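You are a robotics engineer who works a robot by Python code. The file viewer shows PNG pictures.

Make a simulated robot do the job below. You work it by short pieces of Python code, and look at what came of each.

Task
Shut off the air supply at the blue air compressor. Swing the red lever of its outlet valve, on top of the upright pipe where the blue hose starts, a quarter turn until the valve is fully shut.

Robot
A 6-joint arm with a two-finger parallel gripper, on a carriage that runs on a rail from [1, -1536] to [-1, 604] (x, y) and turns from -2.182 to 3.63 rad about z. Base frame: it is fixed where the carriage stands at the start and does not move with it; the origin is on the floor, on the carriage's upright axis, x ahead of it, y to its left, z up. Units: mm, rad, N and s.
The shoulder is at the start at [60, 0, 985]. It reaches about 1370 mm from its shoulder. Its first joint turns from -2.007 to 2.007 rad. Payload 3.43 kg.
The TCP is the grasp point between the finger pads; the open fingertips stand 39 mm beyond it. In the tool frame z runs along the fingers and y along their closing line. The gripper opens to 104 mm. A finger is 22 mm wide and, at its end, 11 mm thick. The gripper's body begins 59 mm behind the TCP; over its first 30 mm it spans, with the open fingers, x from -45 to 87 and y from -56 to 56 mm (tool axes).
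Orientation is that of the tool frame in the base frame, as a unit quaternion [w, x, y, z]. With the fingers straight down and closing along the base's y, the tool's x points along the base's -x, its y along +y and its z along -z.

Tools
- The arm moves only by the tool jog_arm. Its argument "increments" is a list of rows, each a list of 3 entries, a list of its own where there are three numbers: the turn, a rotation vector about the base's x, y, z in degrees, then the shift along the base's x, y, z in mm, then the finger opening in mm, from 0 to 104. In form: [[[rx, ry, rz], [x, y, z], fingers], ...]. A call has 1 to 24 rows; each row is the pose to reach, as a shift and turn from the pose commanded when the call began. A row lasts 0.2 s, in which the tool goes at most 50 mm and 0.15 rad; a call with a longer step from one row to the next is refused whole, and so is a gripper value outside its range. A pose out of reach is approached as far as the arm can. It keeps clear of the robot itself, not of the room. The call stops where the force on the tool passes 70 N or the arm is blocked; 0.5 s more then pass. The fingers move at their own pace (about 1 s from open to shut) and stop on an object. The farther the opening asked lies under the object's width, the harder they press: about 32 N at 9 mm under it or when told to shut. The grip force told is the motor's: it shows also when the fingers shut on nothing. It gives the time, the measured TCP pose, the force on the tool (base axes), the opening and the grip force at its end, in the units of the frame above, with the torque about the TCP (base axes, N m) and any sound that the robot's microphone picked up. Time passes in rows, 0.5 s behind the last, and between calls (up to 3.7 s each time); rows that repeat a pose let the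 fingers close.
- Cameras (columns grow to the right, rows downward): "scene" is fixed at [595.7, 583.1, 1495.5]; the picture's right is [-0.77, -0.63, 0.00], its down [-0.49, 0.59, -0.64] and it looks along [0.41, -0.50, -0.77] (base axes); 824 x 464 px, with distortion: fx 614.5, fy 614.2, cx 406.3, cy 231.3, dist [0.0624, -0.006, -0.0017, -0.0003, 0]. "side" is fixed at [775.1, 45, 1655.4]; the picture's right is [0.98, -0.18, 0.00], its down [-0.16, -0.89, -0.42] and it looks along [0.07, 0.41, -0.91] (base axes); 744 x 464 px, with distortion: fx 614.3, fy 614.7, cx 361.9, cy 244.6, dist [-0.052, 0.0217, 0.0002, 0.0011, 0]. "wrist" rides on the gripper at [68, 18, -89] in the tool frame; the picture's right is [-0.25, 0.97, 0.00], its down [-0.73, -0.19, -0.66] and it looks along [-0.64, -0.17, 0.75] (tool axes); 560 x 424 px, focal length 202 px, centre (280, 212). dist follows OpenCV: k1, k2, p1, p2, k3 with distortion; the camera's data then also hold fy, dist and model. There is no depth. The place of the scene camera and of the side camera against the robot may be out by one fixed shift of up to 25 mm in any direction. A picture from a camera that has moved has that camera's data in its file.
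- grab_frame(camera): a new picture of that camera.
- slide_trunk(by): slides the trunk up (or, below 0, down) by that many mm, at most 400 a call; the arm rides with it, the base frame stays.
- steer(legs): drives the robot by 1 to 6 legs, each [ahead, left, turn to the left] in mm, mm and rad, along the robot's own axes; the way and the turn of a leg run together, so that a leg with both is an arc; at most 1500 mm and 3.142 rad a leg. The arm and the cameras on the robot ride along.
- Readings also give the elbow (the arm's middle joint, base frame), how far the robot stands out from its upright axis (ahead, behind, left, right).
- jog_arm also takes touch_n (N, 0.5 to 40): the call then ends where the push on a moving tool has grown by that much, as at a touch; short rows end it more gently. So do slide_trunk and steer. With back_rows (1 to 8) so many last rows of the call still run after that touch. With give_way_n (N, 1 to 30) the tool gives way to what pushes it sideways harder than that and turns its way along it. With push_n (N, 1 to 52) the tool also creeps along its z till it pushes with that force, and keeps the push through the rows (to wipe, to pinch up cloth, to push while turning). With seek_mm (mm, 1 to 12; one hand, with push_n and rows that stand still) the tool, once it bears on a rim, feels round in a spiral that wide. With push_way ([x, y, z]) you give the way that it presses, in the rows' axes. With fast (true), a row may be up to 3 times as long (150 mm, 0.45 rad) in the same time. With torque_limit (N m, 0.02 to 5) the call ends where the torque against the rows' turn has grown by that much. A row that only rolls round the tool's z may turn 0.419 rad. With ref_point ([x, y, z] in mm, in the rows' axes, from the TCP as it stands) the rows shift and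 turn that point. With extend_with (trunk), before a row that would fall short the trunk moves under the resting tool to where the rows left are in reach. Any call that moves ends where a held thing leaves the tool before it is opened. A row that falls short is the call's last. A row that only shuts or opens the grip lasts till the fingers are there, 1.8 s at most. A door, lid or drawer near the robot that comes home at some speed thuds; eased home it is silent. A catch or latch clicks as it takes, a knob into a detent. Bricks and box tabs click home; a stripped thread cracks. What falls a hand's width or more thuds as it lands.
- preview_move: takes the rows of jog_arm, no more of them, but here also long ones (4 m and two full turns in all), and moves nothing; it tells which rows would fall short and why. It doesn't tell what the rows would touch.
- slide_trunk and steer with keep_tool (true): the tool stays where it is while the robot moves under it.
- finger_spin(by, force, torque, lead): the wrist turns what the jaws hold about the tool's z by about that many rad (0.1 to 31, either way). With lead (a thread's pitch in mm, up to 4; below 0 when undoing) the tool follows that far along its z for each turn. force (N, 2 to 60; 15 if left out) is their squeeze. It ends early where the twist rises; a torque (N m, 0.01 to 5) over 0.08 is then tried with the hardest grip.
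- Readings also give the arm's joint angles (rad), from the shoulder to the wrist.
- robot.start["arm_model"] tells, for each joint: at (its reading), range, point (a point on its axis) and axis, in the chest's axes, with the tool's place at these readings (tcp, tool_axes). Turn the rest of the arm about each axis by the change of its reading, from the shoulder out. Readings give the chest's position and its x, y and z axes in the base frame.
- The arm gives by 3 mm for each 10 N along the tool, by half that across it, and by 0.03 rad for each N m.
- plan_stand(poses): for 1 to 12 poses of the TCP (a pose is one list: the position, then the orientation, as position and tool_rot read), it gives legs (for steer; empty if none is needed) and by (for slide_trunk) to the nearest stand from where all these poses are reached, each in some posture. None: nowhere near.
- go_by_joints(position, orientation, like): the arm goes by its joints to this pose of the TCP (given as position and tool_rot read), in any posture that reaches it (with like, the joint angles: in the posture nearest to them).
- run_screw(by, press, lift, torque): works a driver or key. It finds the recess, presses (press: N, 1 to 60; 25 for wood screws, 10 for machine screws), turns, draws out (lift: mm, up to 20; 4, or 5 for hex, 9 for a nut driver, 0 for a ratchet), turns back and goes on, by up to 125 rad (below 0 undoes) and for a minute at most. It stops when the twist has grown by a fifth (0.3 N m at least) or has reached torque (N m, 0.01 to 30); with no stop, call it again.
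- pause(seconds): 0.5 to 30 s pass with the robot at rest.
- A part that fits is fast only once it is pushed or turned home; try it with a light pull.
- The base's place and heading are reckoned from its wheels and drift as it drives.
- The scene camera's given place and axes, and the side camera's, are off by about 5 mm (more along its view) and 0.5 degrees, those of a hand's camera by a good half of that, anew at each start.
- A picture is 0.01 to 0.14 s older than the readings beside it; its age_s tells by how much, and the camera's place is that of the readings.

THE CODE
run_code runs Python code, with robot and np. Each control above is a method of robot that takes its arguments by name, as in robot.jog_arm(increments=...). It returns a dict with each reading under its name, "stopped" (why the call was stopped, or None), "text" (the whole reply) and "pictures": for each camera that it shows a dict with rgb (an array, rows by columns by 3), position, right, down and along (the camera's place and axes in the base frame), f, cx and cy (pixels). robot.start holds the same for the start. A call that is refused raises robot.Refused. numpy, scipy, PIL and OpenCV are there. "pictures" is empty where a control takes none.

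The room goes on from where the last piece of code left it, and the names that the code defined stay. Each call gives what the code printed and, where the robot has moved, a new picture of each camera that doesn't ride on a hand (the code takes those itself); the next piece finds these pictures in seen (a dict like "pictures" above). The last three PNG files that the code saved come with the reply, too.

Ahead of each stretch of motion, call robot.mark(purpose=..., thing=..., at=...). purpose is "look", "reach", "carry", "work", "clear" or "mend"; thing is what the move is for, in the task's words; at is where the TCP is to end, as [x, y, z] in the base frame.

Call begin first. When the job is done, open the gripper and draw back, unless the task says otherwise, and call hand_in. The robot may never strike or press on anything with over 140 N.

Request:
begin()

```text
The code runs in /workdir/runs/start0.
t: 0.0
position: [817.1, -71.6, 987.5]
tool_rot: [-0.001, 0.001, 1.0, 0.0]
ft_force: [-0.4, 0.7, -0.2]
moment: [0.01, 0.02, 0.02]
gripper_width: 103.9
grip_force: 0.1
joint angles: [0.094, 0.604, 0.0, 1.845, 0.0, 0.693, -0.094]
elbow: [488.6, -39.7, 1525.8]
trunk travel left (down, up): [-600.0, 390.0]
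robot x, y, heading: [-0.2, -1.6, 0.003]
stands out: [879.0, 282.0, 834.0, 1766.0]
chest position: [0.1, -0.1, 984.7]
chest axes: [[1.0, 0.0, 0.0], [0.0, 1.0, 0.0], [0.0, 0.0, 1.0]]
at 0 s; pictures: scene, side
```

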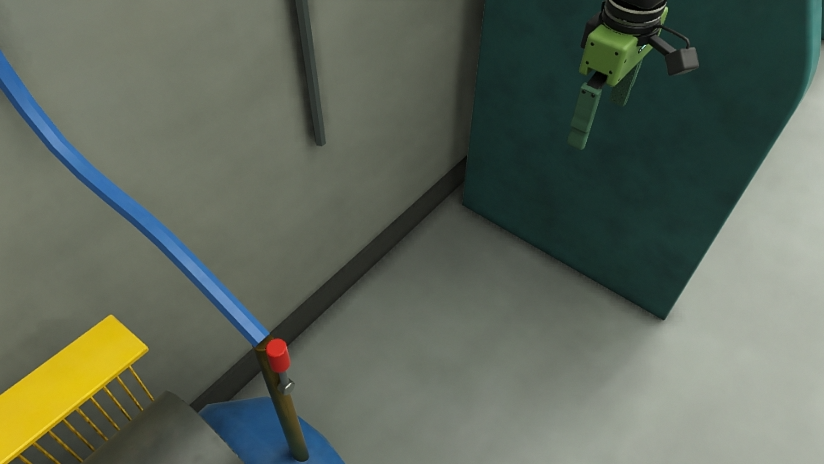

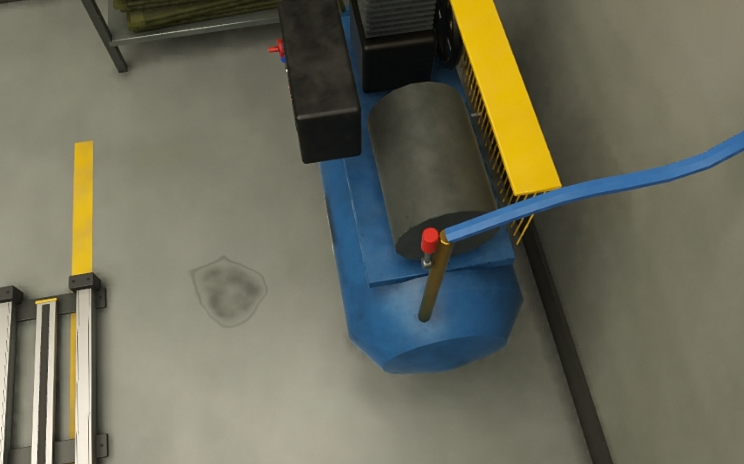

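```python
from PIL import Image
import cv2
S=robot.start
print(S.keys())
print(S['arm_model'])
P=S['pictures']
for k,v in P.items():
    print(k,{a:b for a,b in v.items() if a!='rgb'})
def crop(img,x0,y0,x1,y1,s,name):
    im=Image.fromarray(img[y0:y1,x0:x1]).resize(((x1-x0)*s,(y1-y0)*s),Image.BICUBIC); im.save(name)
crop(P['scene']['rgb'],230,320,350,464,7,'a.png')
crop(P['side']['rgb'],390,210,490,330,8,'b.png')
w=robot.grab_frame(camera='wrist')
print(w['text'])
Image.fromarray(w['pictures']['wrist']['rgb']).save('c.png')
```

```text
dict_keys(['stopped', 'text', 't', 'position', 'tool_rot', 'ft_force', 'moment', 'gripper_width', 'grip_force', 'joint angles', 'elbow', 'trunk travel left (down, up)', 'robot x, y, heading', 'stands out', 'chest position', 'chest axes', 'pictures', 'arm_model'])
{'at': [0.09512, 0.60458, 0.0, 1.84464, -0.00017, 0.6922, -0.09495], 'range': [[-1.95477, 1.95477], [-0.31416, 2.70526], [0.0, 0.0], [0.03491, 2.56563], [-2.86234, 2.86234], [-2.00713, 2.00713], [-3.00197, 3.00197]], 'point': [[60.0, 0.0, -100.0], [60.0, 0.0, 0.0], [177.1, -11.2, 170.3], [488.5, -40.9, 541.3], [617.6, -53.2, 457.6], [816.3, -72.1, 216.8], [816.3, -72.1, 146.8]], 'axis': [[0.0, 0.0, -1.0], [0.0949, 0.9955, 0.0], [0.0, 0.0, 0.0], [0.0949, 0.9955, 0.0], [0.6354, -0.0606, -0.7698], [0.0948, 0.9955, -0.0001], [0.0, -0.0001, -1.0]], 'slides': [False, False, False, False, False, False, False], 'tcp': [816.3, -72.1, 2.3], 'tool_axes': [[-1.0, 0.0, 0.0], [0.0, 1.0, -0.0001], [0.0, -0.0001, -1.0]]}
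scene {'position': array([ 595.7,  583.1, 1495.5]), 'right': array([-0.7739, -0.6333,  0.    ]), 'down': array([-0.4861,  0.5941, -0.6409]), 'along': array([ 0.4059, -0.496 , -0.7676]), 'f': 614.5, 'cx': 406.3, 'cy': 231.3, 'fy': 614.2, 'dist': array([ 0.0624, -0.006 , -0.0017, -0.0003,  0.    ]), 'model': 'radial', 'age_s': 0.034}
wrist {'position': array([ 747.4,  -54.8, 1073.3]), 'right': array([2.524e-01, 9.676e-01, 4.000e-04]), 'down': array([ 0.7283, -0.1902,  0.6583]), 'along': array([ 0.6371, -0.1658, -0.7527]), 'f': 202.5, 'cx': 280.0, 'cy': 212.0, 'age_s': 0.025}
side {'position': array([ 775.1,   45. , 1655.4]), 'right': array([ 0.9844, -0.1761,  0.    ]), 'down': array([-0.1599, -0.894 , -0.4186]), 'along': array([ 0.0737,  0.412 , -0.9082]), 'f': 614.3, 'cx': 361.9, 'cy': 244.6, 'fy': 614.7, 'dist': array([-0.052 ,  0.0217,  0.0002,  0.0011,  0.    ]), 'model': 'radial', 'age_s': 0.027}
taken
at 0 s; pictures: a.png, b.png, c.png
```

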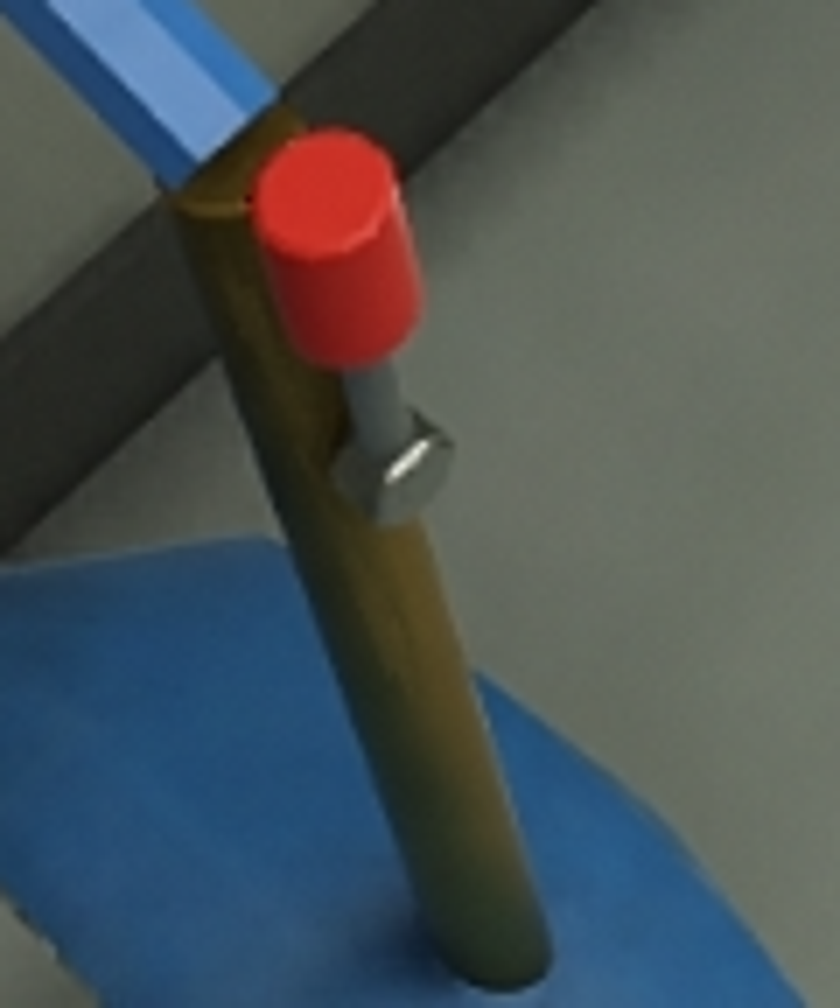

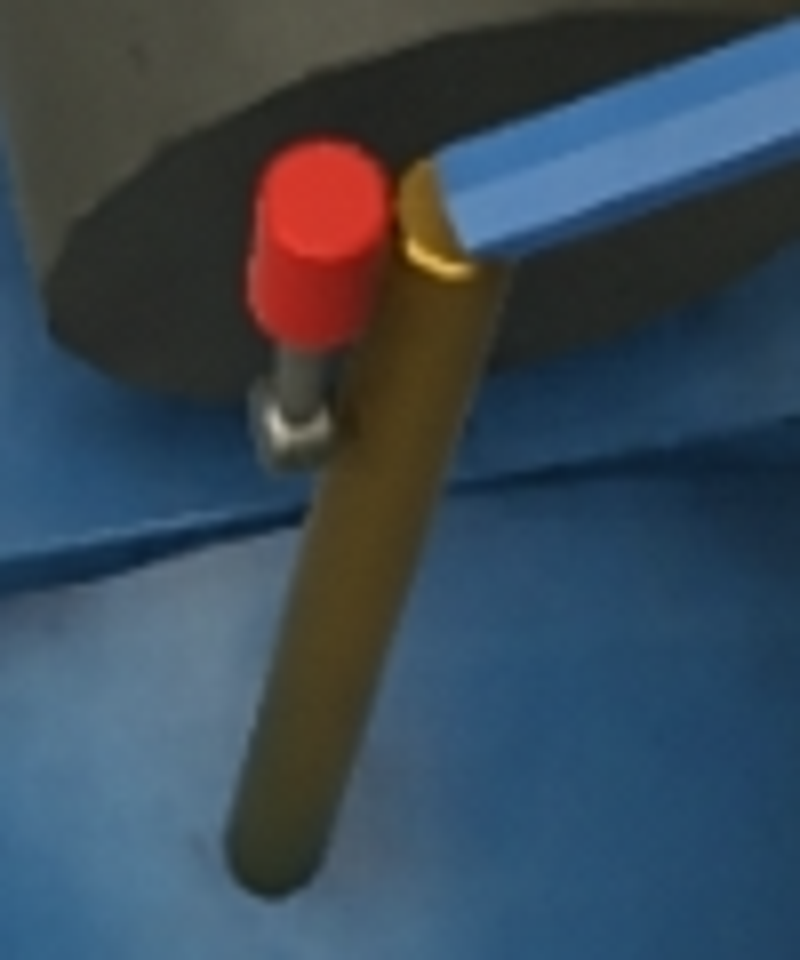

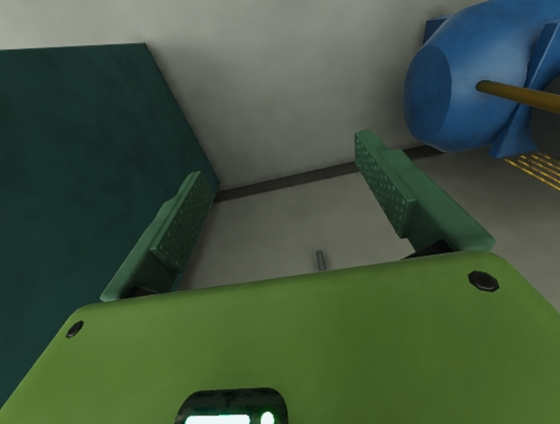

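```python
def ray(c,u,v):
    K=np.array([[c['f'],0,c['cx']],[0,c.get('fy',c['f']),c['cy']],[0,0,1.]])
    d=np.array(c.get('dist',np.zeros(5)),float)
    p=cv2.undistortPoints(np.array([[[u,v]]],float),K,d)[0,0]
    r=p[0]*np.array(c['right'])+p[1]*np.array(c['down'])+np.array(c['along'])
    return np.array(c['position'],float), r/np.linalg.norm(r)
def tri(obs):
    A=np.zeros((3,3));b=np.zeros(3);R=[]
    for c,u,v in obs:
        o,d=ray(c,u,v);M=np.eye(3)-np.outer(d,d);A+=M;b+=M@o;R.append((o,M))
    x=np.linalg.solve(A,b)
    return x,[round(float(np.linalg.norm(M@(x-o))),1) for o,M in R]
def proj(c,X):
    X=np.atleast_2d(np.array(X,float))-c['position']
    Q=np.stack([X@c['right'],X@c['down'],X@c['along']],1)
    K=np.array([[c['f'],0,c['cx']],[0,c.get('fy',c['f']),c['cy']],[0,0,1.]])
    d=np.array(c.get('dist',np.zeros(5)),float)
    return cv2.projectPoints(Q,np.zeros(3),np.zeros(3),K,d)[0][:,0]
sc=lambda x,y:(P['scene'],230+x/7-.5,320+y/7-.5)
sd=lambda x,y:(P['side'],390+x/8-.5,210+y/8-.5)
for n,a,b in [('red top',(326,192),(324,198)),('red bot',(357,305),(311,292)),('hub',(390,468),(298,425)),('pipe top',(243,160),(458,215)),('pipe bot',(495,945),(274,850))]:
    print(n,tri([sc(*a),sd(*b)]))
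# tcp check
for s in(-1,1):
    print(proj(P['scene'],[817.1,-71.6+s*57,987.5-39]))
crop(P['scene']['rgb'],550,0,720,170,5,'a.png')
crop(P['scene']['rgb'],255,330,310,405,14,'b.png')
crop(P['side']['rgb'],410,220,460,280,16,'c.png')
```

```text
red top (array([938.05829367, 403.91885408, 860.93103865]), [0.7, 0.7])
red bot (array([939.82809638, 403.95942045, 819.71973198]), [0.7, 0.7])
hub (array([944.45664874, 405.03221707, 752.41665441]), [0.3, 0.3])
pipe top (array([964.26880899, 403.79348004, 843.00057666]), [1.7, 1.7])
pipe bot (array([966.91467499, 405.02437827, 471.88438679]), [0.9, 0.9])
[[607.18047496 101.85838432]]
[[565.08637813 145.29611414]]
at 0 s; pictures: a.png, b.png, c.png
```

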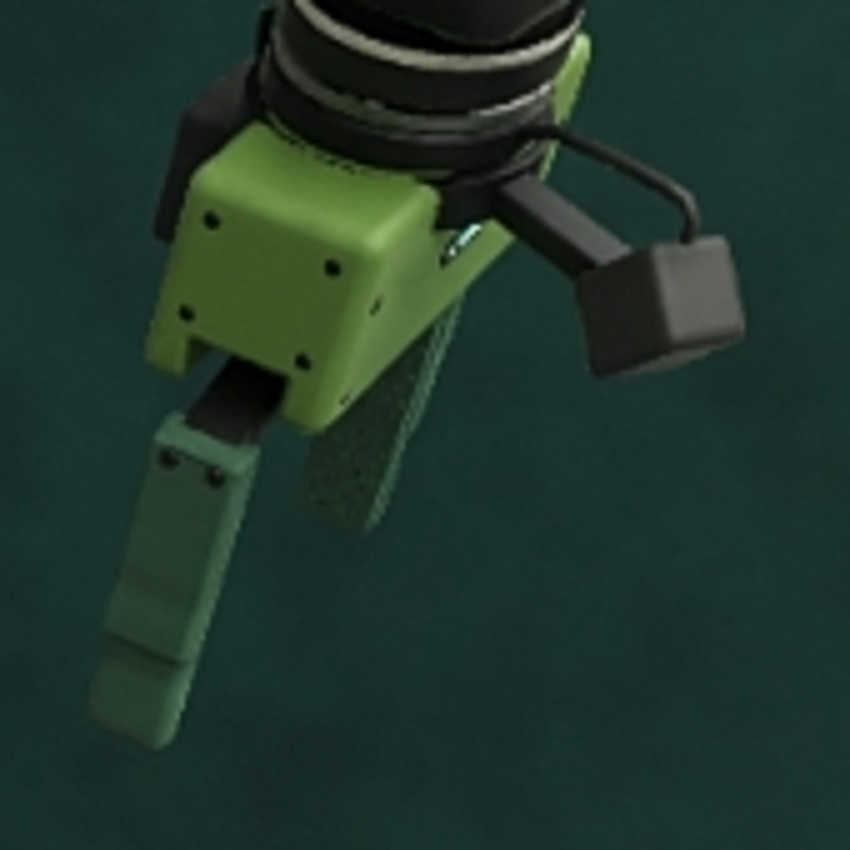

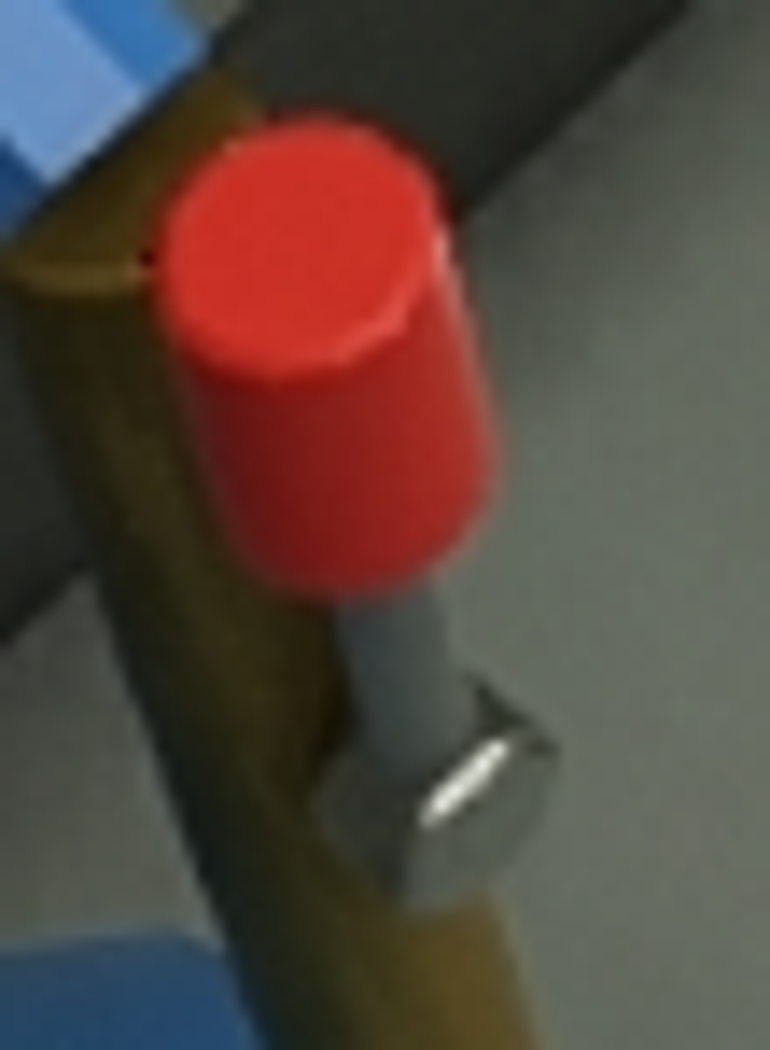

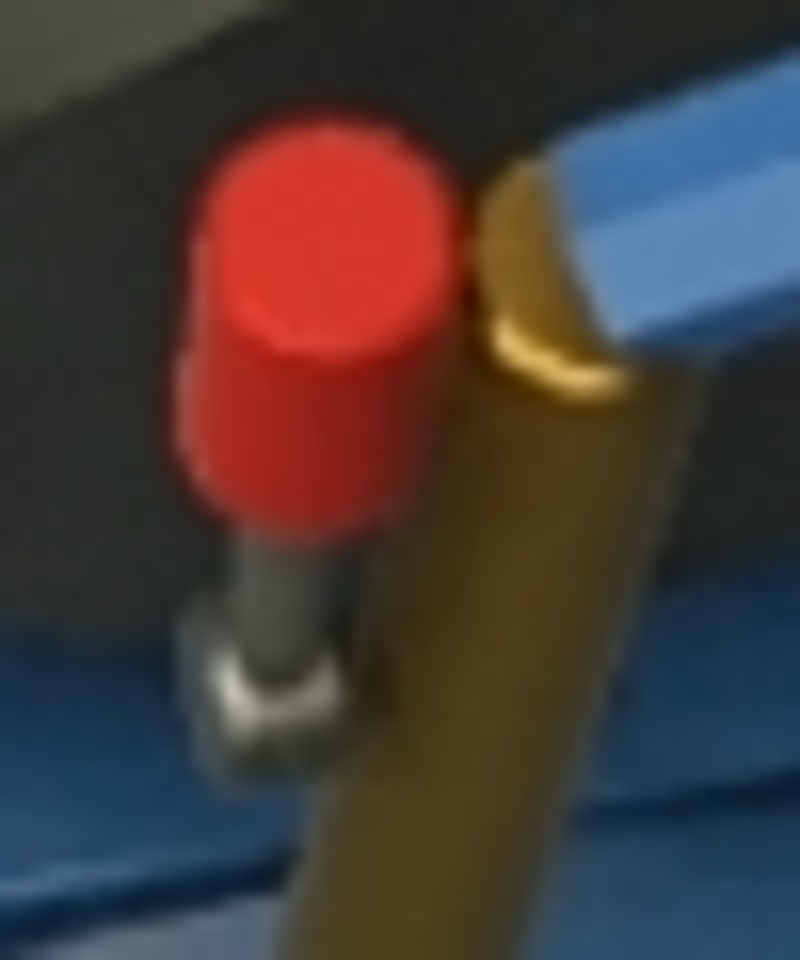

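```python
from scipy.spatial.transform import Rotation as Rot
from scipy.optimize import least_squares
AM=S['arm_model']; q0=np.array(AM['at']); chest=np.array(S['chest position'])
def fk(q,pts=False):
    R=np.eye(3);t=np.zeros(3);J=[]
    for i in range(7):
        a=np.array(AM['axis'][i]);p=np.array(AM['point'][i])
        J.append(R@p+t+chest)
        if np.linalg.norm(a)<.5: continue
        Ri=Rot.from_rotvec(a/np.linalg.norm(a)*(q[i]-q0[i])).as_matrix()
        t=R@(p-Ri@p)+t;R=R@Ri
    out=(R@np.array(AM['tcp'])+t+chest, R@np.array(AM['tool_axes']).T)
    return out+(J,) if pts else out
def ik(p,R,qi):
    idx=[0,1,3,4,5,6]
    def f(x):
        q=np.zeros(7);q[idx]=x;pp,RR=fk(q)
        return np.r_[pp-p,300*Rot.from_matrix(RR@R.T).as_rotvec()]
    r=least_squares(f,np.array(qi)[idx]);q=np.zeros(7);q[idx]=r.x
    return q,r.cost
Rh=np.array([[0,0,-1],[0,1,0],[1,0,0.]]).T
np.set_printoptions(precision=3,suppress=True)
Rx=lambda d:Rot.from_rotvec([np.radians(d),0,0]).as_matrix()
qi=[-.6,.6,0,1.9,-.6,-1,.3]
for x in (800,920):
    q,c=ik([x,412,845],Rh,qi);print(x,q,c)
for a in (-90,-45,0,45,90):
    p=np.array([920,412,752])+Rx(a)@[0,0,90]
    print(a,p,ik(p,Rx(a)@Rh,q))
# camera shift
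W0=w['pictures']['wrist']
crop(W0['rgb'],440,50,560,140,7,'a.png')
print(proj(W0,[[966.9,405,471.9],[978,414,472],[978,414,550]]))
for n,u,v in [('near',576,146),('far',619,104)]:
    o,d=ray(P['scene'],u,v);T=np.array([817.1,-71.6+(57 if n=='near' else -57),948.5])
    print(n,T-(o+d*((T-o)@d)))
print(robot.preview_move(increments=[[[0,-90,0],[-17,484,-142],70]])['text'])
```

```text
800 [-0.665  1.023  0.     2.101  0.665 -1.557 -0.011] 1.3239077627621745e-25
920 [-0.568  1.055  0.     1.874  0.579 -1.392 -0.116] 3.377596148854394e-26
-90 [920. 502. 752.] (array([-0.661,  1.207,  0.   ,  1.69 ,  0.676, -1.379, -1.723]), np.float64(2.4601956652931636e-25))
-45 [920.   475.64 815.64] (array([-0.635,  1.112,  0.   ,  1.771,  0.651, -1.364, -0.941]), np.float64(1.6844369511089924e-25))
0 [920. 412. 842.] (array([-0.568,  1.059,  0.   ,  1.872,  0.578, -1.394, -0.114]), np.float64(2.0848438886574955e-26))
45 [920.   348.36 815.64] (array([-0.495,  1.084,  0.   ,  1.936,  0.498, -1.464,  0.727]), np.float64(6.753530057412487e-26))
90 [920. 322. 752.] (array([-0.463,  1.173,  0.   ,  1.923,  0.463, -1.53 ,  1.55 ]), np.float64(1.0146842500055074e-24))
[[476.139  85.117]
 [478.536  88.954]
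 [503.721  95.808]]
near [12.286  5.804 -1.712]
far [15.094  4.913 -0.745]
would fall short: row 1 (row 1: the arm can't take that pose from this posture; short by 362.0 mm and 1.134 rad; no clear posture reaches the last pose from here; with extend_with the robot looks for a place from which the rows are in reach)
at 0 s; pictures: scene, side, a.png
```

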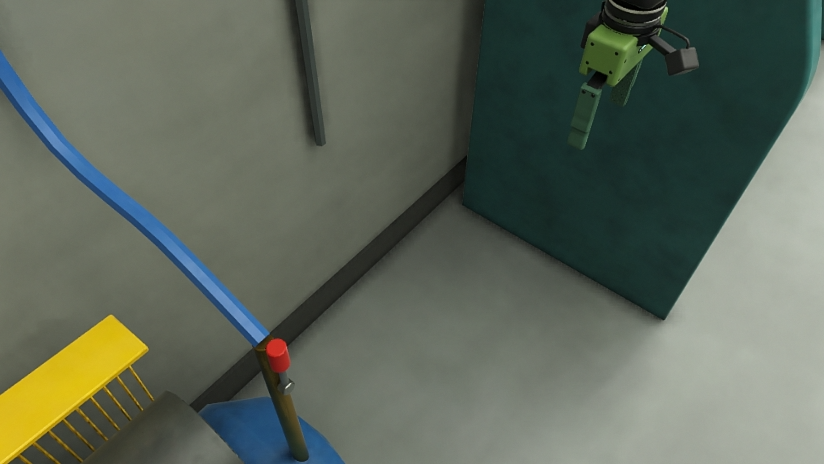

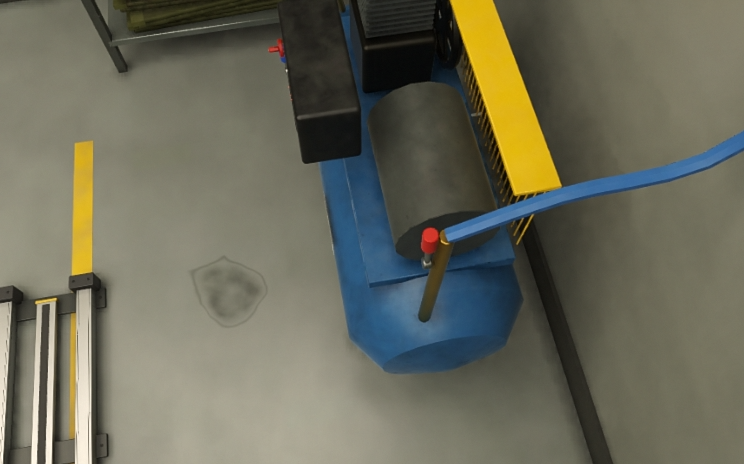

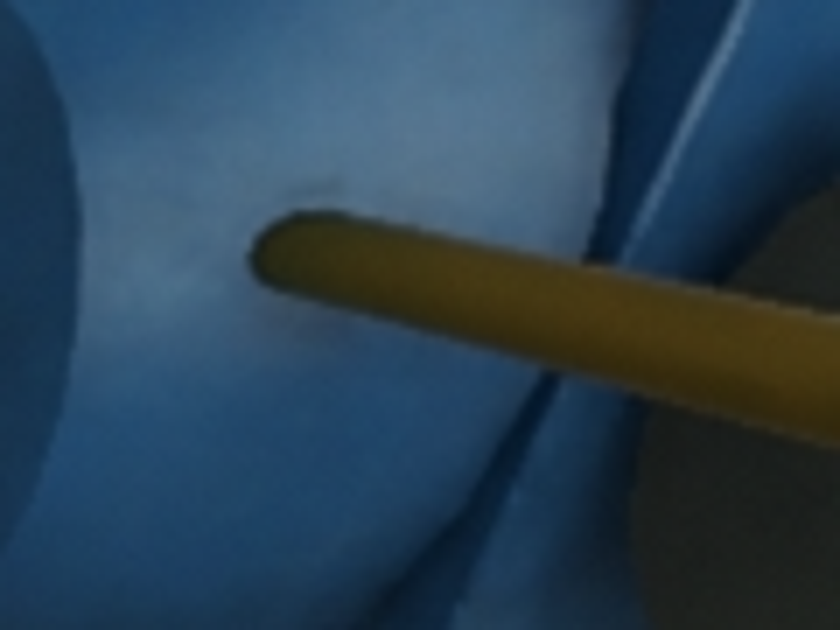

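```python
p0=np.array(S['position']);R0=Rot.from_quat(np.roll(S['tool_rot'],-1)).as_matrix()
def quat(R): return [float(x) for x in np.roll(Rot.from_matrix(R).as_quat(),1)]
def row(p,R,g,pc=None,Rc=None):
    return [[float(x) for x in np.degrees(Rot.from_matrix(R@Rc.T).as_rotvec())],[float(x) for x in p-pc],float(g)]
for p in ([800,412,845],[920,412,845],[850,412,845],[920,322,752],[1000,-72,845]):
    print(p,robot.preview_move(increments=[row(np.array(p,float),Rh,70,p0,R0)])['text'])
    r=robot.plan_stand(poses=[list(map(float,p))+quat(Rh)]);print('   ',r['text'])
```

```text
[800, 412, 845] would fall short: row 1 (row 1: the arm can't take that pose from this posture; short by 362.0 mm and 1.134 rad; no clear posture reaches the last pose from here; with extend_with the robot looks for a place from which the rows are in reach)
    legs: [[-0.1, 75.9, 0.0], [0.0, 0.0, 0.262]]
by: 0.0
[920, 412, 845] would fall short: row 1 (row 1: the arm can't take that pose from this posture; short by 367.0 mm and 1.117 rad; no clear posture reaches the last pose from here; with extend_with the robot looks for a place from which the rows are in reach)
    legs: [[0.0, 0.0, 0.262]]
by: 0.0
[850, 412, 845] would fall short: row 1 (row 1: the arm can't take that pose from this posture; short by 361.0 mm and 1.117 rad; no clear posture reaches the last pose from here; with extend_with the robot looks for a place from which the rows are in reach)
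    legs: [[0.0, 0.0, 0.262]]
by: 0.0
[920, 322, 752] would fall short: row 1 (row 1: the arm can't take that pose from this posture; short by 339.0 mm and 1.134 rad; no clear posture reaches the last pose from here; it does with the tool turned by [0.0, 0.367, 0.367] rad about the base axes; with extend_with the robot looks for a place from which the rows are in reach)
    legs: [[-0.1, 75.9, 0.0]]
by: 0.0
[1000, -72, 845] would fall short: row 1 (row 1: the arm can't take that pose from this posture; short by 160.0 mm and 1.082 rad; another posture of the arm reaches the last pose; with extend_with the robot looks for a place from which the rows are in reach)
    legs: []
by: 0.0
at 0 s; pictures: scene, side
```

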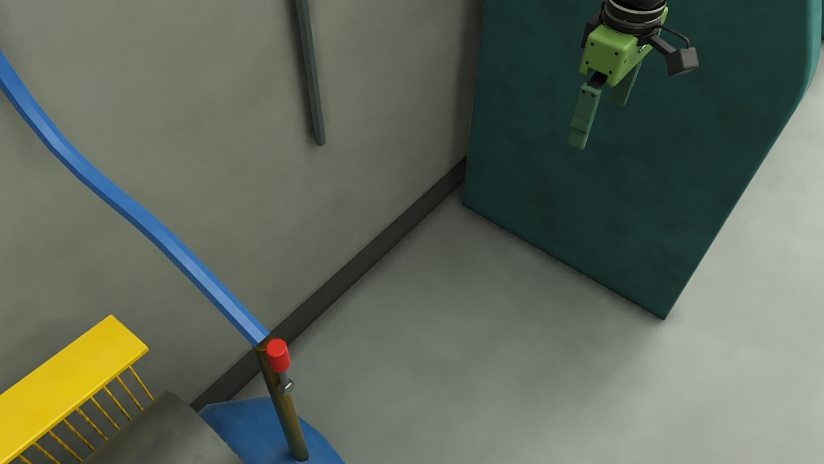

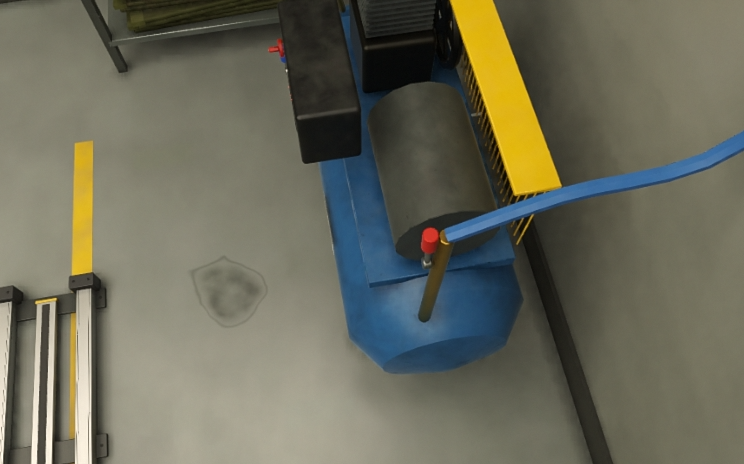

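```python
qg,_=ik([800,412,845],Rh,[-.6,1,0,2,.6,-1.5,0])
rows=[]
for s in np.linspace(0,1,25)[1:]:
    p,R=fk(q0+(qg-q0)*s);rows.append(row(p,R,70,p0,R0))
    print(round(s,2),p,R[:,2])
print(robot.preview_move(increments=rows)['text'])
print(robot.preview_move(increments=[[[0,0,0],[0,500,0],70]])['text'])
poses=[[800,412,845]+quat(Rh)]
for a in (0,45,90):
    p=np.array([920,412,752])+Rx(a)@[0,0,90];poses.append(list(map(float,p))+quat(Rx(a)@Rh))
print(robot.plan_stand(poses=poses)['text'])
for a in (-45,-90):
    p=np.array([920,412,752])+Rx(a)@[0,0,90];poses.append(list(map(float,p))+quat(Rx(a)@Rh))
print(robot.plan_stand(poses=poses)['text'])
for y in (0,100,200,250,300,350):
    print(y,robot.preview_move(increments=[row(np.array([820,y,845.]),Rh,70,p0,R0)])['text'])
```

```text
0.04 [832.713 -45.769 970.764] [ 0.067  0.011 -0.998]
0.08 [847.674 -19.318 955.587] [ 0.132  0.023 -0.991]
0.12 [861.24    7.006 941.444] [ 0.197  0.033 -0.98 ]
0.17 [873.379  33.067 928.308] [ 0.26   0.043 -0.965]
0.21 [884.063  58.741 916.15 ] [ 0.321  0.051 -0.946]
0.25 [893.27   83.92  904.942] [ 0.381  0.058 -0.923]
0.29 [900.985 108.51  894.658] [ 0.439  0.063 -0.896]
0.33 [907.196 132.432 885.273] [ 0.496  0.066 -0.866]
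0.38 [911.894 155.622 876.765] [ 0.55   0.068 -0.833]
0.42 [915.073 178.03  869.117] [ 0.601  0.068 -0.796]
0.46 [916.731 199.623 862.313] [ 0.651  0.065 -0.756]
0.5 [916.864 220.379 856.34 ] [ 0.698  0.062 -0.714]
0.54 [915.474 240.291 851.187] [ 0.742  0.057 -0.668]
0.58 [912.561 259.367 846.846] [ 0.783  0.051 -0.62 ]
0.62 [908.127 277.622 843.309] [ 0.822  0.043 -0.569]
0.67 [902.172 295.086 840.567] [ 0.857  0.036 -0.515]
0.71 [894.699 311.796 838.61 ] [ 0.888  0.028 -0.458]
0.75 [885.711 327.797 837.424] [ 0.917  0.02  -0.399]
0.79 [875.208 343.14  836.991] [ 0.941  0.013 -0.338]
0.83 [863.192 357.881 837.287] [ 0.962  0.007 -0.274]
0.88 [849.663 372.079 838.281] [ 0.978  0.002 -0.208]
0.92 [834.622 385.794 839.933] [ 0.99  -0.001 -0.14 ]
0.96 [818.067 399.083 842.192] [ 0.997 -0.002 -0.071]
1.0 [800. 412. 845.] [ 1. -0. -0.]
would fall short: row 15, 16, 17, 18, 19, 20, 21, 22, 23, 24 (row 15: the arm would meet the robot's body; short by 8.0 mm and 0.017 rad; no clear posture reaches the last pose from here; with extend_with the robot looks for a place from which the rows are in reach)
would fall short: row 1 (row 1: the arm would meet the robot's body; short by 135.0 mm and 0.0 rad; no clear posture reaches the last pose from here; with extend_with the robot looks for a place from which the rows are in reach)
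legs: [[-0.1, 75.9, 0.0], [0.0, 0.0, 0.262]]
by: 0.0
legs: [[-0.1, 75.9, 0.0], [0.0, 0.0, 0.262]]
by: 0.0
0 would fall short: row 1 (row 1: the arm can't take that pose from this posture; short by 115.0 mm and 1.134 rad; another posture of the arm reaches the last pose; with extend_with the robot looks for a place from which the rows are in reach)
100 would fall short: row 1 (row 1: the arm can't take that pose from this posture; short by 160.0 mm and 1.134 rad; another posture of the arm reaches the last pose; with extend_with the robot looks for a place from which the rows are in reach)
200 every row is in reach
250 would fall short: row 1 (row 1: the arm can't take that pose from this posture; short by 253.0 mm and 1.134 rad; no clear posture reaches the last pose from here; it does with the tool turned by [0.0, 0.192, 0.192] rad about the base axes; with extend_with the robot looks for a place from which the rows are in reach)
300 would fall short: row 1 (row 1: the arm can't take that pose from this posture; short by 286.0 mm and 1.134 rad; no clear posture reaches the last pose from here; it does with the tool turned by [0.0, 0.0, 0.524] rad about the base axes; with extend_with the robot looks for a place from which the rows are in reach)
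350 would fall short: row 1 (row 1: the arm can't take that pose from this posture; short by 319.0 mm and 1.134 rad; no clear posture reaches the last pose from here; with extend_with the robot looks for a place from which the rows are in reach)
at 0 s; pictures: scene, side
```

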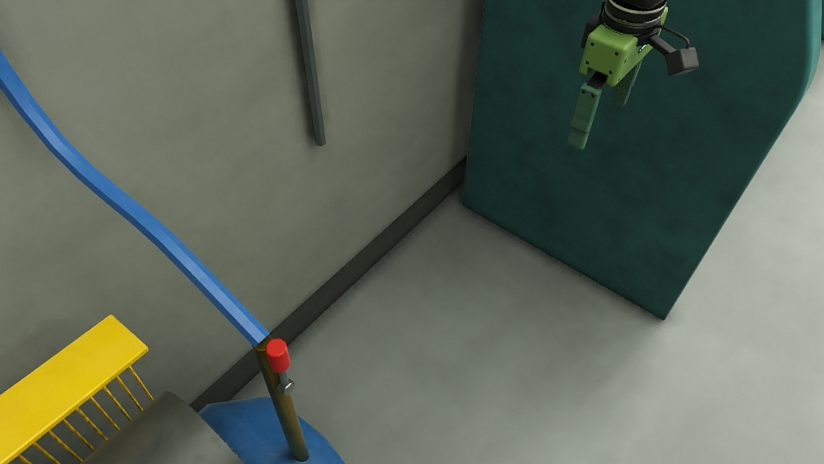

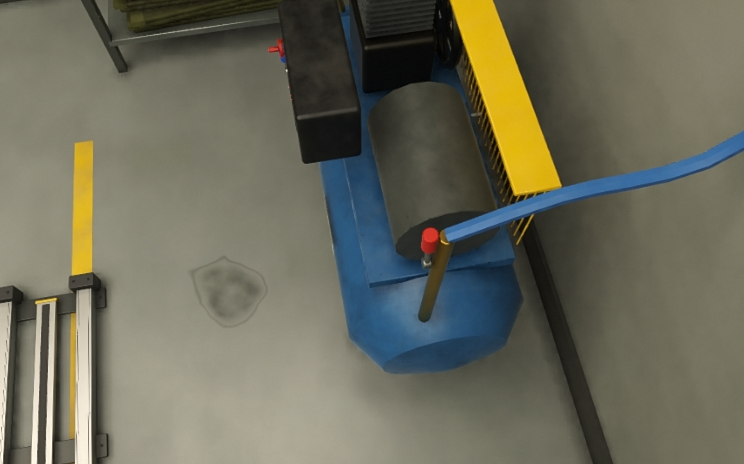

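```python
robot.mark(purpose="reach",thing="red lever of the outlet valve",at=[817,258,987])
r=robot.steer(legs=[[0,330,0]])
print(r['text'])
w1=robot.grab_frame(camera='wrist');W1=w1['pictures']['wrist']
Image.fromarray(W1['rgb']).resize((1120,848),Image.BICUBIC).save('c.png')
print({a:b for a,b in W1.items() if a!='rgb'})
```

```text
t: 2.5
position: [816.3, 254.1, 987.6]
tool_rot: [0.0, 0.002, 1.0, 0.001]
ft_force: [0.2, 0.5, 0.1]
moment: [0.01, 0.03, 0.01]
gripper_width: 103.9
grip_force: 0.0
joint angles: [0.094, 0.604, 0.0, 1.845, 0.0, 0.693, -0.094]
elbow: [485.3, 286.4, 1524.9]
trunk travel left (down, up): [-600.0, 390.0]
robot x, y, heading: [-1.0, 327.3, -0.005]
stands out: [879.0, 282.0, 506.0, 2095.0]
chest position: [-0.1, 328.5, 985.0]
chest axes: [[1.0, -0.0034, 0.0001], [0.0034, 1.0, 0.0], [-0.0001, 0.0, 1.0]]
{'position': array([ 746. ,  270.9, 1075.4]), 'right': array([ 0.256,  0.967, -0.001]), 'down': array([ 0.729, -0.193,  0.657]), 'along': array([ 0.635, -0.169, -0.754]), 'f': 202.5, 'cx': 280.0, 'cy': 212.0, 'age_s': 0.018}
at 2 s; pictures: scene, side, c.png
```

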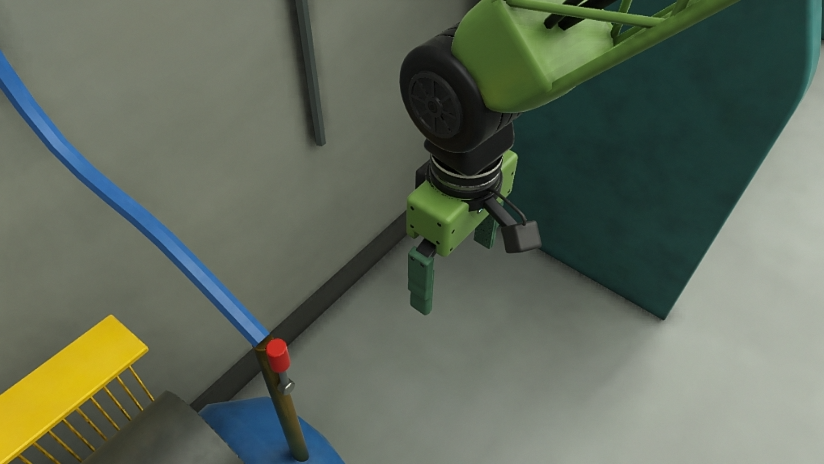

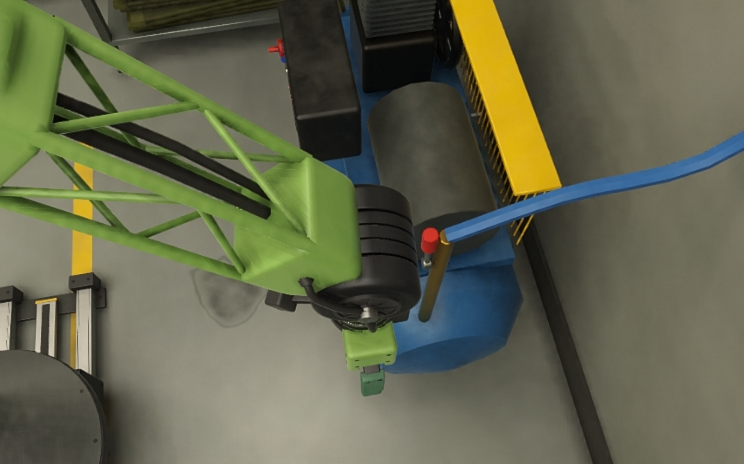

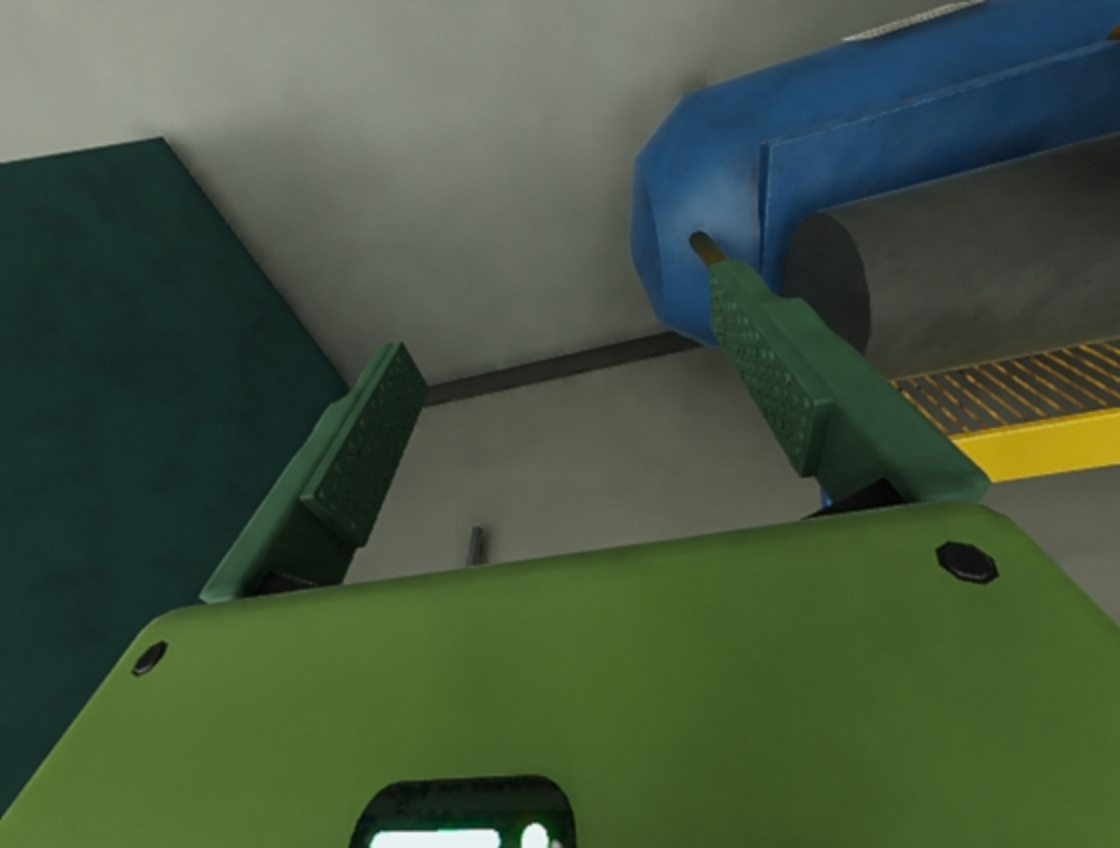

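```python
P1=dict(seen)
crop(P1['scene']['rgb'],390,170,550,330,6,'a.png')
crop(P1['side']['rgb'],330,310,420,410,9,'b.png')
p1=np.array(r['position']);R1=Rot.from_quat(np.roll(r['tool_rot'],-1)).as_matrix()
for cam in('scene','side'):
    for s in(-1,1):
        print(cam,s,proj(P1[cam],[p1+R1@[x,s*y,39] for x in(-11,11) for y in (52,63)]).round(1).tolist())
chest=np.array(r['chest position'])
qg,_=ik([830,412,845],Rh,[-.1,1,0,2,.1,-1.5,0]);print(qg)
rows=[]
for s in np.linspace(0,1,25)[1:]:
    p,R=fk(q0+(qg-q0)*s);rows.append(row(p,R,70,p1,R1))
    print(round(s,2),p,p+39*R[:,2])
print(robot.preview_move(increments=rows)['text'])
```

```text
scene -1 [[460.7, 241.6], [466.4, 235.9], [476.5, 251.2], [482.1, 245.4]]
scene 1 [[402.5, 300.4], [395.8, 307.1], [418.7, 311.6], [412.1, 318.6]]
side -1 [[382.2, 371.6], [384.0, 380.9], [363.5, 374.9], [365.2, 384.2]]
side 1 [[366.5, 288.6], [364.9, 280.4], [348.8, 291.5], [347.3, 283.3]]
[-0.149  1.023  0.     2.33   0.152 -1.781  0.032]
0.04 [827.85  263.929 967.988] [830.4   263.847 929.072]
0.08 [838.767 271.496 949.908] [843.855 271.344 911.241]
0.12 [848.907 279.061 933.07 ] [856.508 278.846 894.818]
0.17 [858.226 286.59  917.481] [868.308 286.314 879.808]
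0.21 [866.685 294.053 903.145] [879.203 293.717 866.211]
0.25 [874.246 301.423 890.061] [889.146 301.025 854.022]
0.29 [880.874 308.678 878.223] [898.092 308.217 843.232]
0.33 [886.536 315.8   867.621] [905.997 315.273 833.828]
0.38 [891.202 322.776 858.244] [912.824 322.182 825.793]
0.42 [894.844 329.597 850.075] [918.536 328.935 819.103]
0.46 [897.439 336.259 843.093] [923.099 335.529 813.733]
0.5 [898.965 342.761 837.276] [926.484 341.968 809.652]
0.54 [899.402 349.107 832.594] [928.664 348.256 806.826]
0.58 [898.736 355.304 829.019] [929.617 354.404 805.217]
0.62 [896.952 361.36  826.515] [929.322 360.426 804.783]
0.67 [894.041 367.29  825.046] [927.763 366.337 805.478]
0.71 [889.996 373.107 824.571] [924.927 372.157 807.252]
0.75 [884.814 378.826 825.045] [920.805 377.905 810.053]
0.79 [878.493 384.465 826.422] [915.391 383.601 813.823]
0.83 [871.035 390.039 828.653] [908.683 389.268 818.503]
0.88 [862.447 395.566 831.682] [900.683 394.923 824.028]
0.92 [852.737 401.06  835.456] [891.396 400.587 830.333]
0.96 [841.916 406.534 839.916] [880.831 406.275 837.348]
1.0 [830. 412. 845.] [869. 412. 845.]
every row is in reach
at 2 s; pictures: scene, side, a.png, b.png
```

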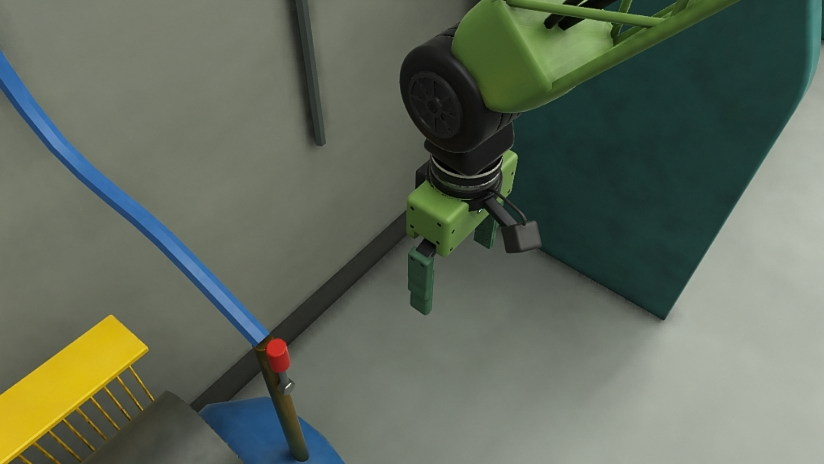

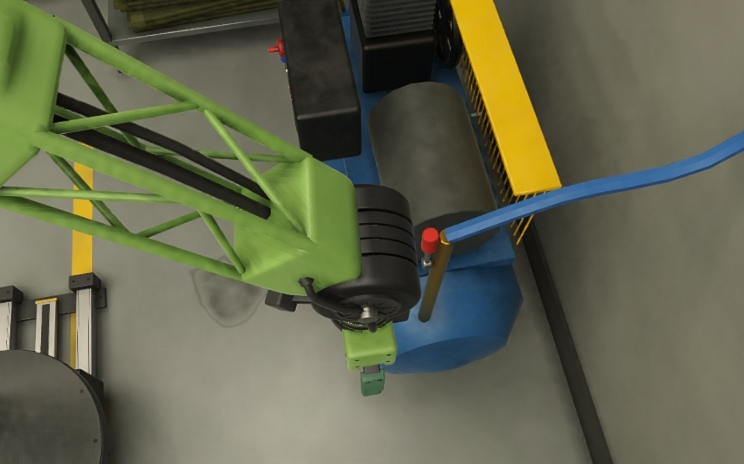

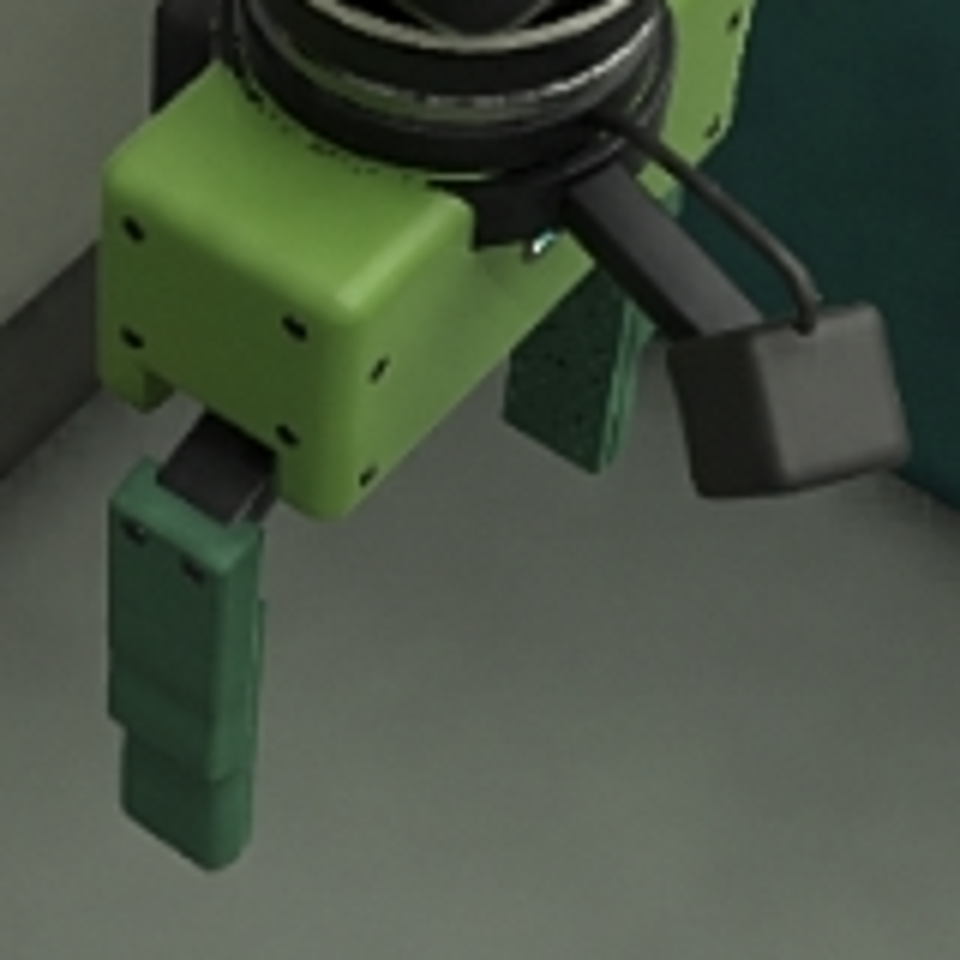

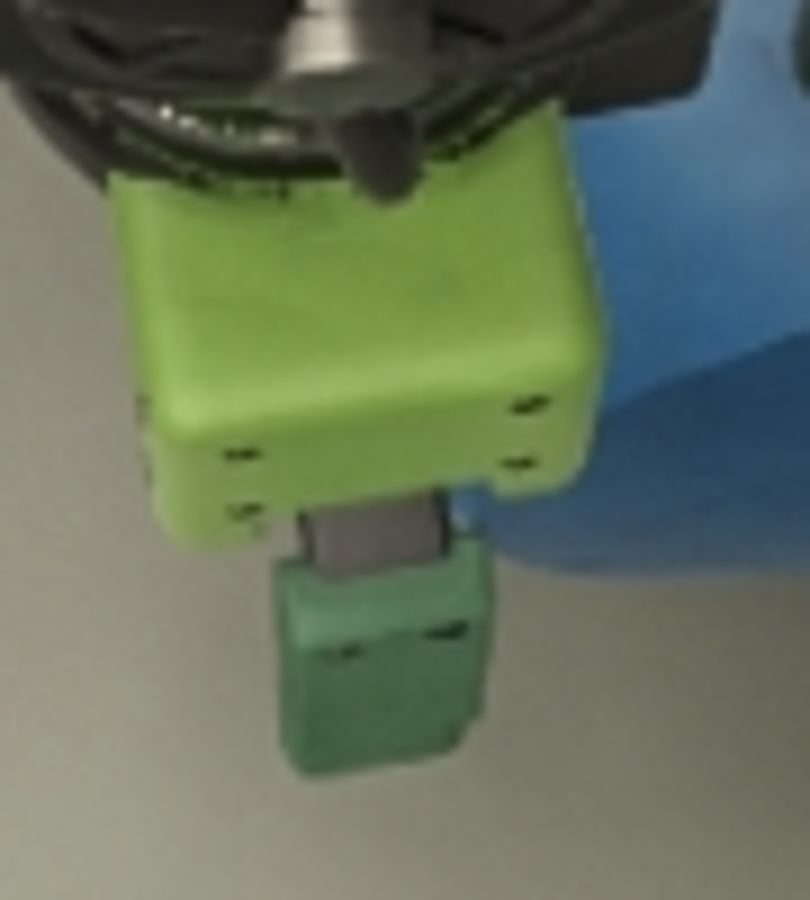

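```python
pg=np.array([850,418.5,845.])
qg,_=ik(pg,Rh,[-.1,1,0,2,.1,-1.5,0])
N=18;rows=[];q=q0.copy();prev=(p1,R1)
for i in range(1,N+1):
    t=i/N;s=0.45*t+0.55*(3*t*t-2*t**3)
    pt=p1+(pg-p1)*s
    qq=q0+(qg-q0)*s
    def f(x):
        qq[[0,1,3]]=x;return fk(qq)[0]-pt
    x=least_squares(f,qq[[0,1,3]].copy()).x;qq[[0,1,3]]=x
    p,R=fk(qq)
    rows.append(row(p,R,104+(50-104)*min(1,t*1.3),p1,R1))
    print(i,qq,(p+39*R[:,2]).round(0),round(np.linalg.norm(p-prev[0]),1),round(Rot.from_matrix(R@prev[1].T).magnitude(),3));prev=(p,R)
pv=robot.preview_move(increments=rows);print(pv['text'])
if 'every row is in reach' in pv['text']:
    robot.mark(purpose="reach",thing="red lever of the outlet valve",at=pg.tolist())
    r=robot.jog_arm(increments=rows);print(r['text'])
    W2=robot.grab_frame(camera='wrist')['pictures']['wrist']
    Image.fromarray(W2['rgb']).resize((1120,848),Image.BICUBIC).save('c.png')
```

```text
1 [ 0.092  0.599  0.     1.872  0.005  0.62  -0.091] [819. 259. 944.] 6.6 0.052
2 [ 0.085  0.592  0.     1.907  0.011  0.525 -0.087] [823. 265. 939.] 8.6 0.065
3 [ 0.075  0.588  0.     1.949  0.018  0.411 -0.081] [828. 273. 933.] 10.3 0.077
4 [ 0.063  0.586  0.     1.995  0.026  0.281 -0.075] [833. 282. 926.] 11.8 0.086
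5 [ 0.05   0.588  0.     2.043  0.036  0.137 -0.067] [838. 291. 919.] 13.1 0.093
6 [ 0.034  0.596  0.     2.091  0.046 -0.018 -0.06 ] [844. 302. 911.] 14.1 0.098
7 [ 0.017  0.61   0.     2.139  0.056 -0.181 -0.052] [850. 313. 904.] 14.8 0.101
8 [-0.001  0.632  0.     2.183  0.067 -0.349 -0.043] [855. 324. 896.] 15.3 0.103
9 [-0.021  0.66   0.     2.222  0.078 -0.521 -0.035] [861. 335. 889.] 15.6 0.104
10 [-0.041  0.695  0.     2.255  0.09  -0.692 -0.026] [866. 347. 881.] 15.6 0.103
11 [-0.06   0.735  0.     2.282  0.101 -0.861 -0.018] [870. 358. 875.] 15.3 0.102
12 [-0.08   0.779  0.     2.301  0.111 -1.024 -0.01 ] [875. 369. 869.] 14.8 0.1
13 [-0.097  0.826  0.     2.312  0.121 -1.179 -0.002] [878. 380. 863.] 14.1 0.098
14 [-0.113  0.872  0.     2.316  0.13  -1.323  0.005] [882. 390. 858.] 13.1 0.094
15 [-0.127  0.917  0.     2.314  0.139 -1.453  0.012] [884. 399. 854.] 11.8 0.088
16 [-0.139  0.958  0.     2.307  0.146 -1.567  0.017] [886. 407. 850.] 10.3 0.081
17 [-0.148  0.993  0.     2.297  0.152 -1.661  0.022] [888. 413. 847.] 8.6 0.07
18 [-0.155  1.02   0.     2.286  0.157 -1.734  0.026] [889. 418. 845.] 6.6 0.056
every row is in reach
t: 7.1
position: [850.2, 417.1, 844.8]
tool_rot: [0.706, 0.003, 0.708, -0.003]
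ft_force: [-1.1, -0.5, 0.5]
moment: [-0.01, -0.01, -0.02]
gripper_width: 49.7
grip_force: 0.0
joint angles: [-0.157, 1.019, 0.0, 2.286, 0.161, -1.728, 0.026]
elbow: [662.5, 422.8, 1305.7]
joints allow a turn about the tool's z of: [2.967, -2.967]
trunk travel left (down, up): [-600.0, 390.0]
robot x, y, heading: [-1.0, 327.8, -0.005]
stands out: [880.0, 282.0, 505.0, 2096.0]
chest position: [-0.1, 329.0, 985.0]
chest axes: [[1.0, -0.0035, 0.0], [0.0035, 1.0, 0.0001], [0.0, -0.0001, 1.0]]
at 7 s; pictures: scene, side, c.png
```

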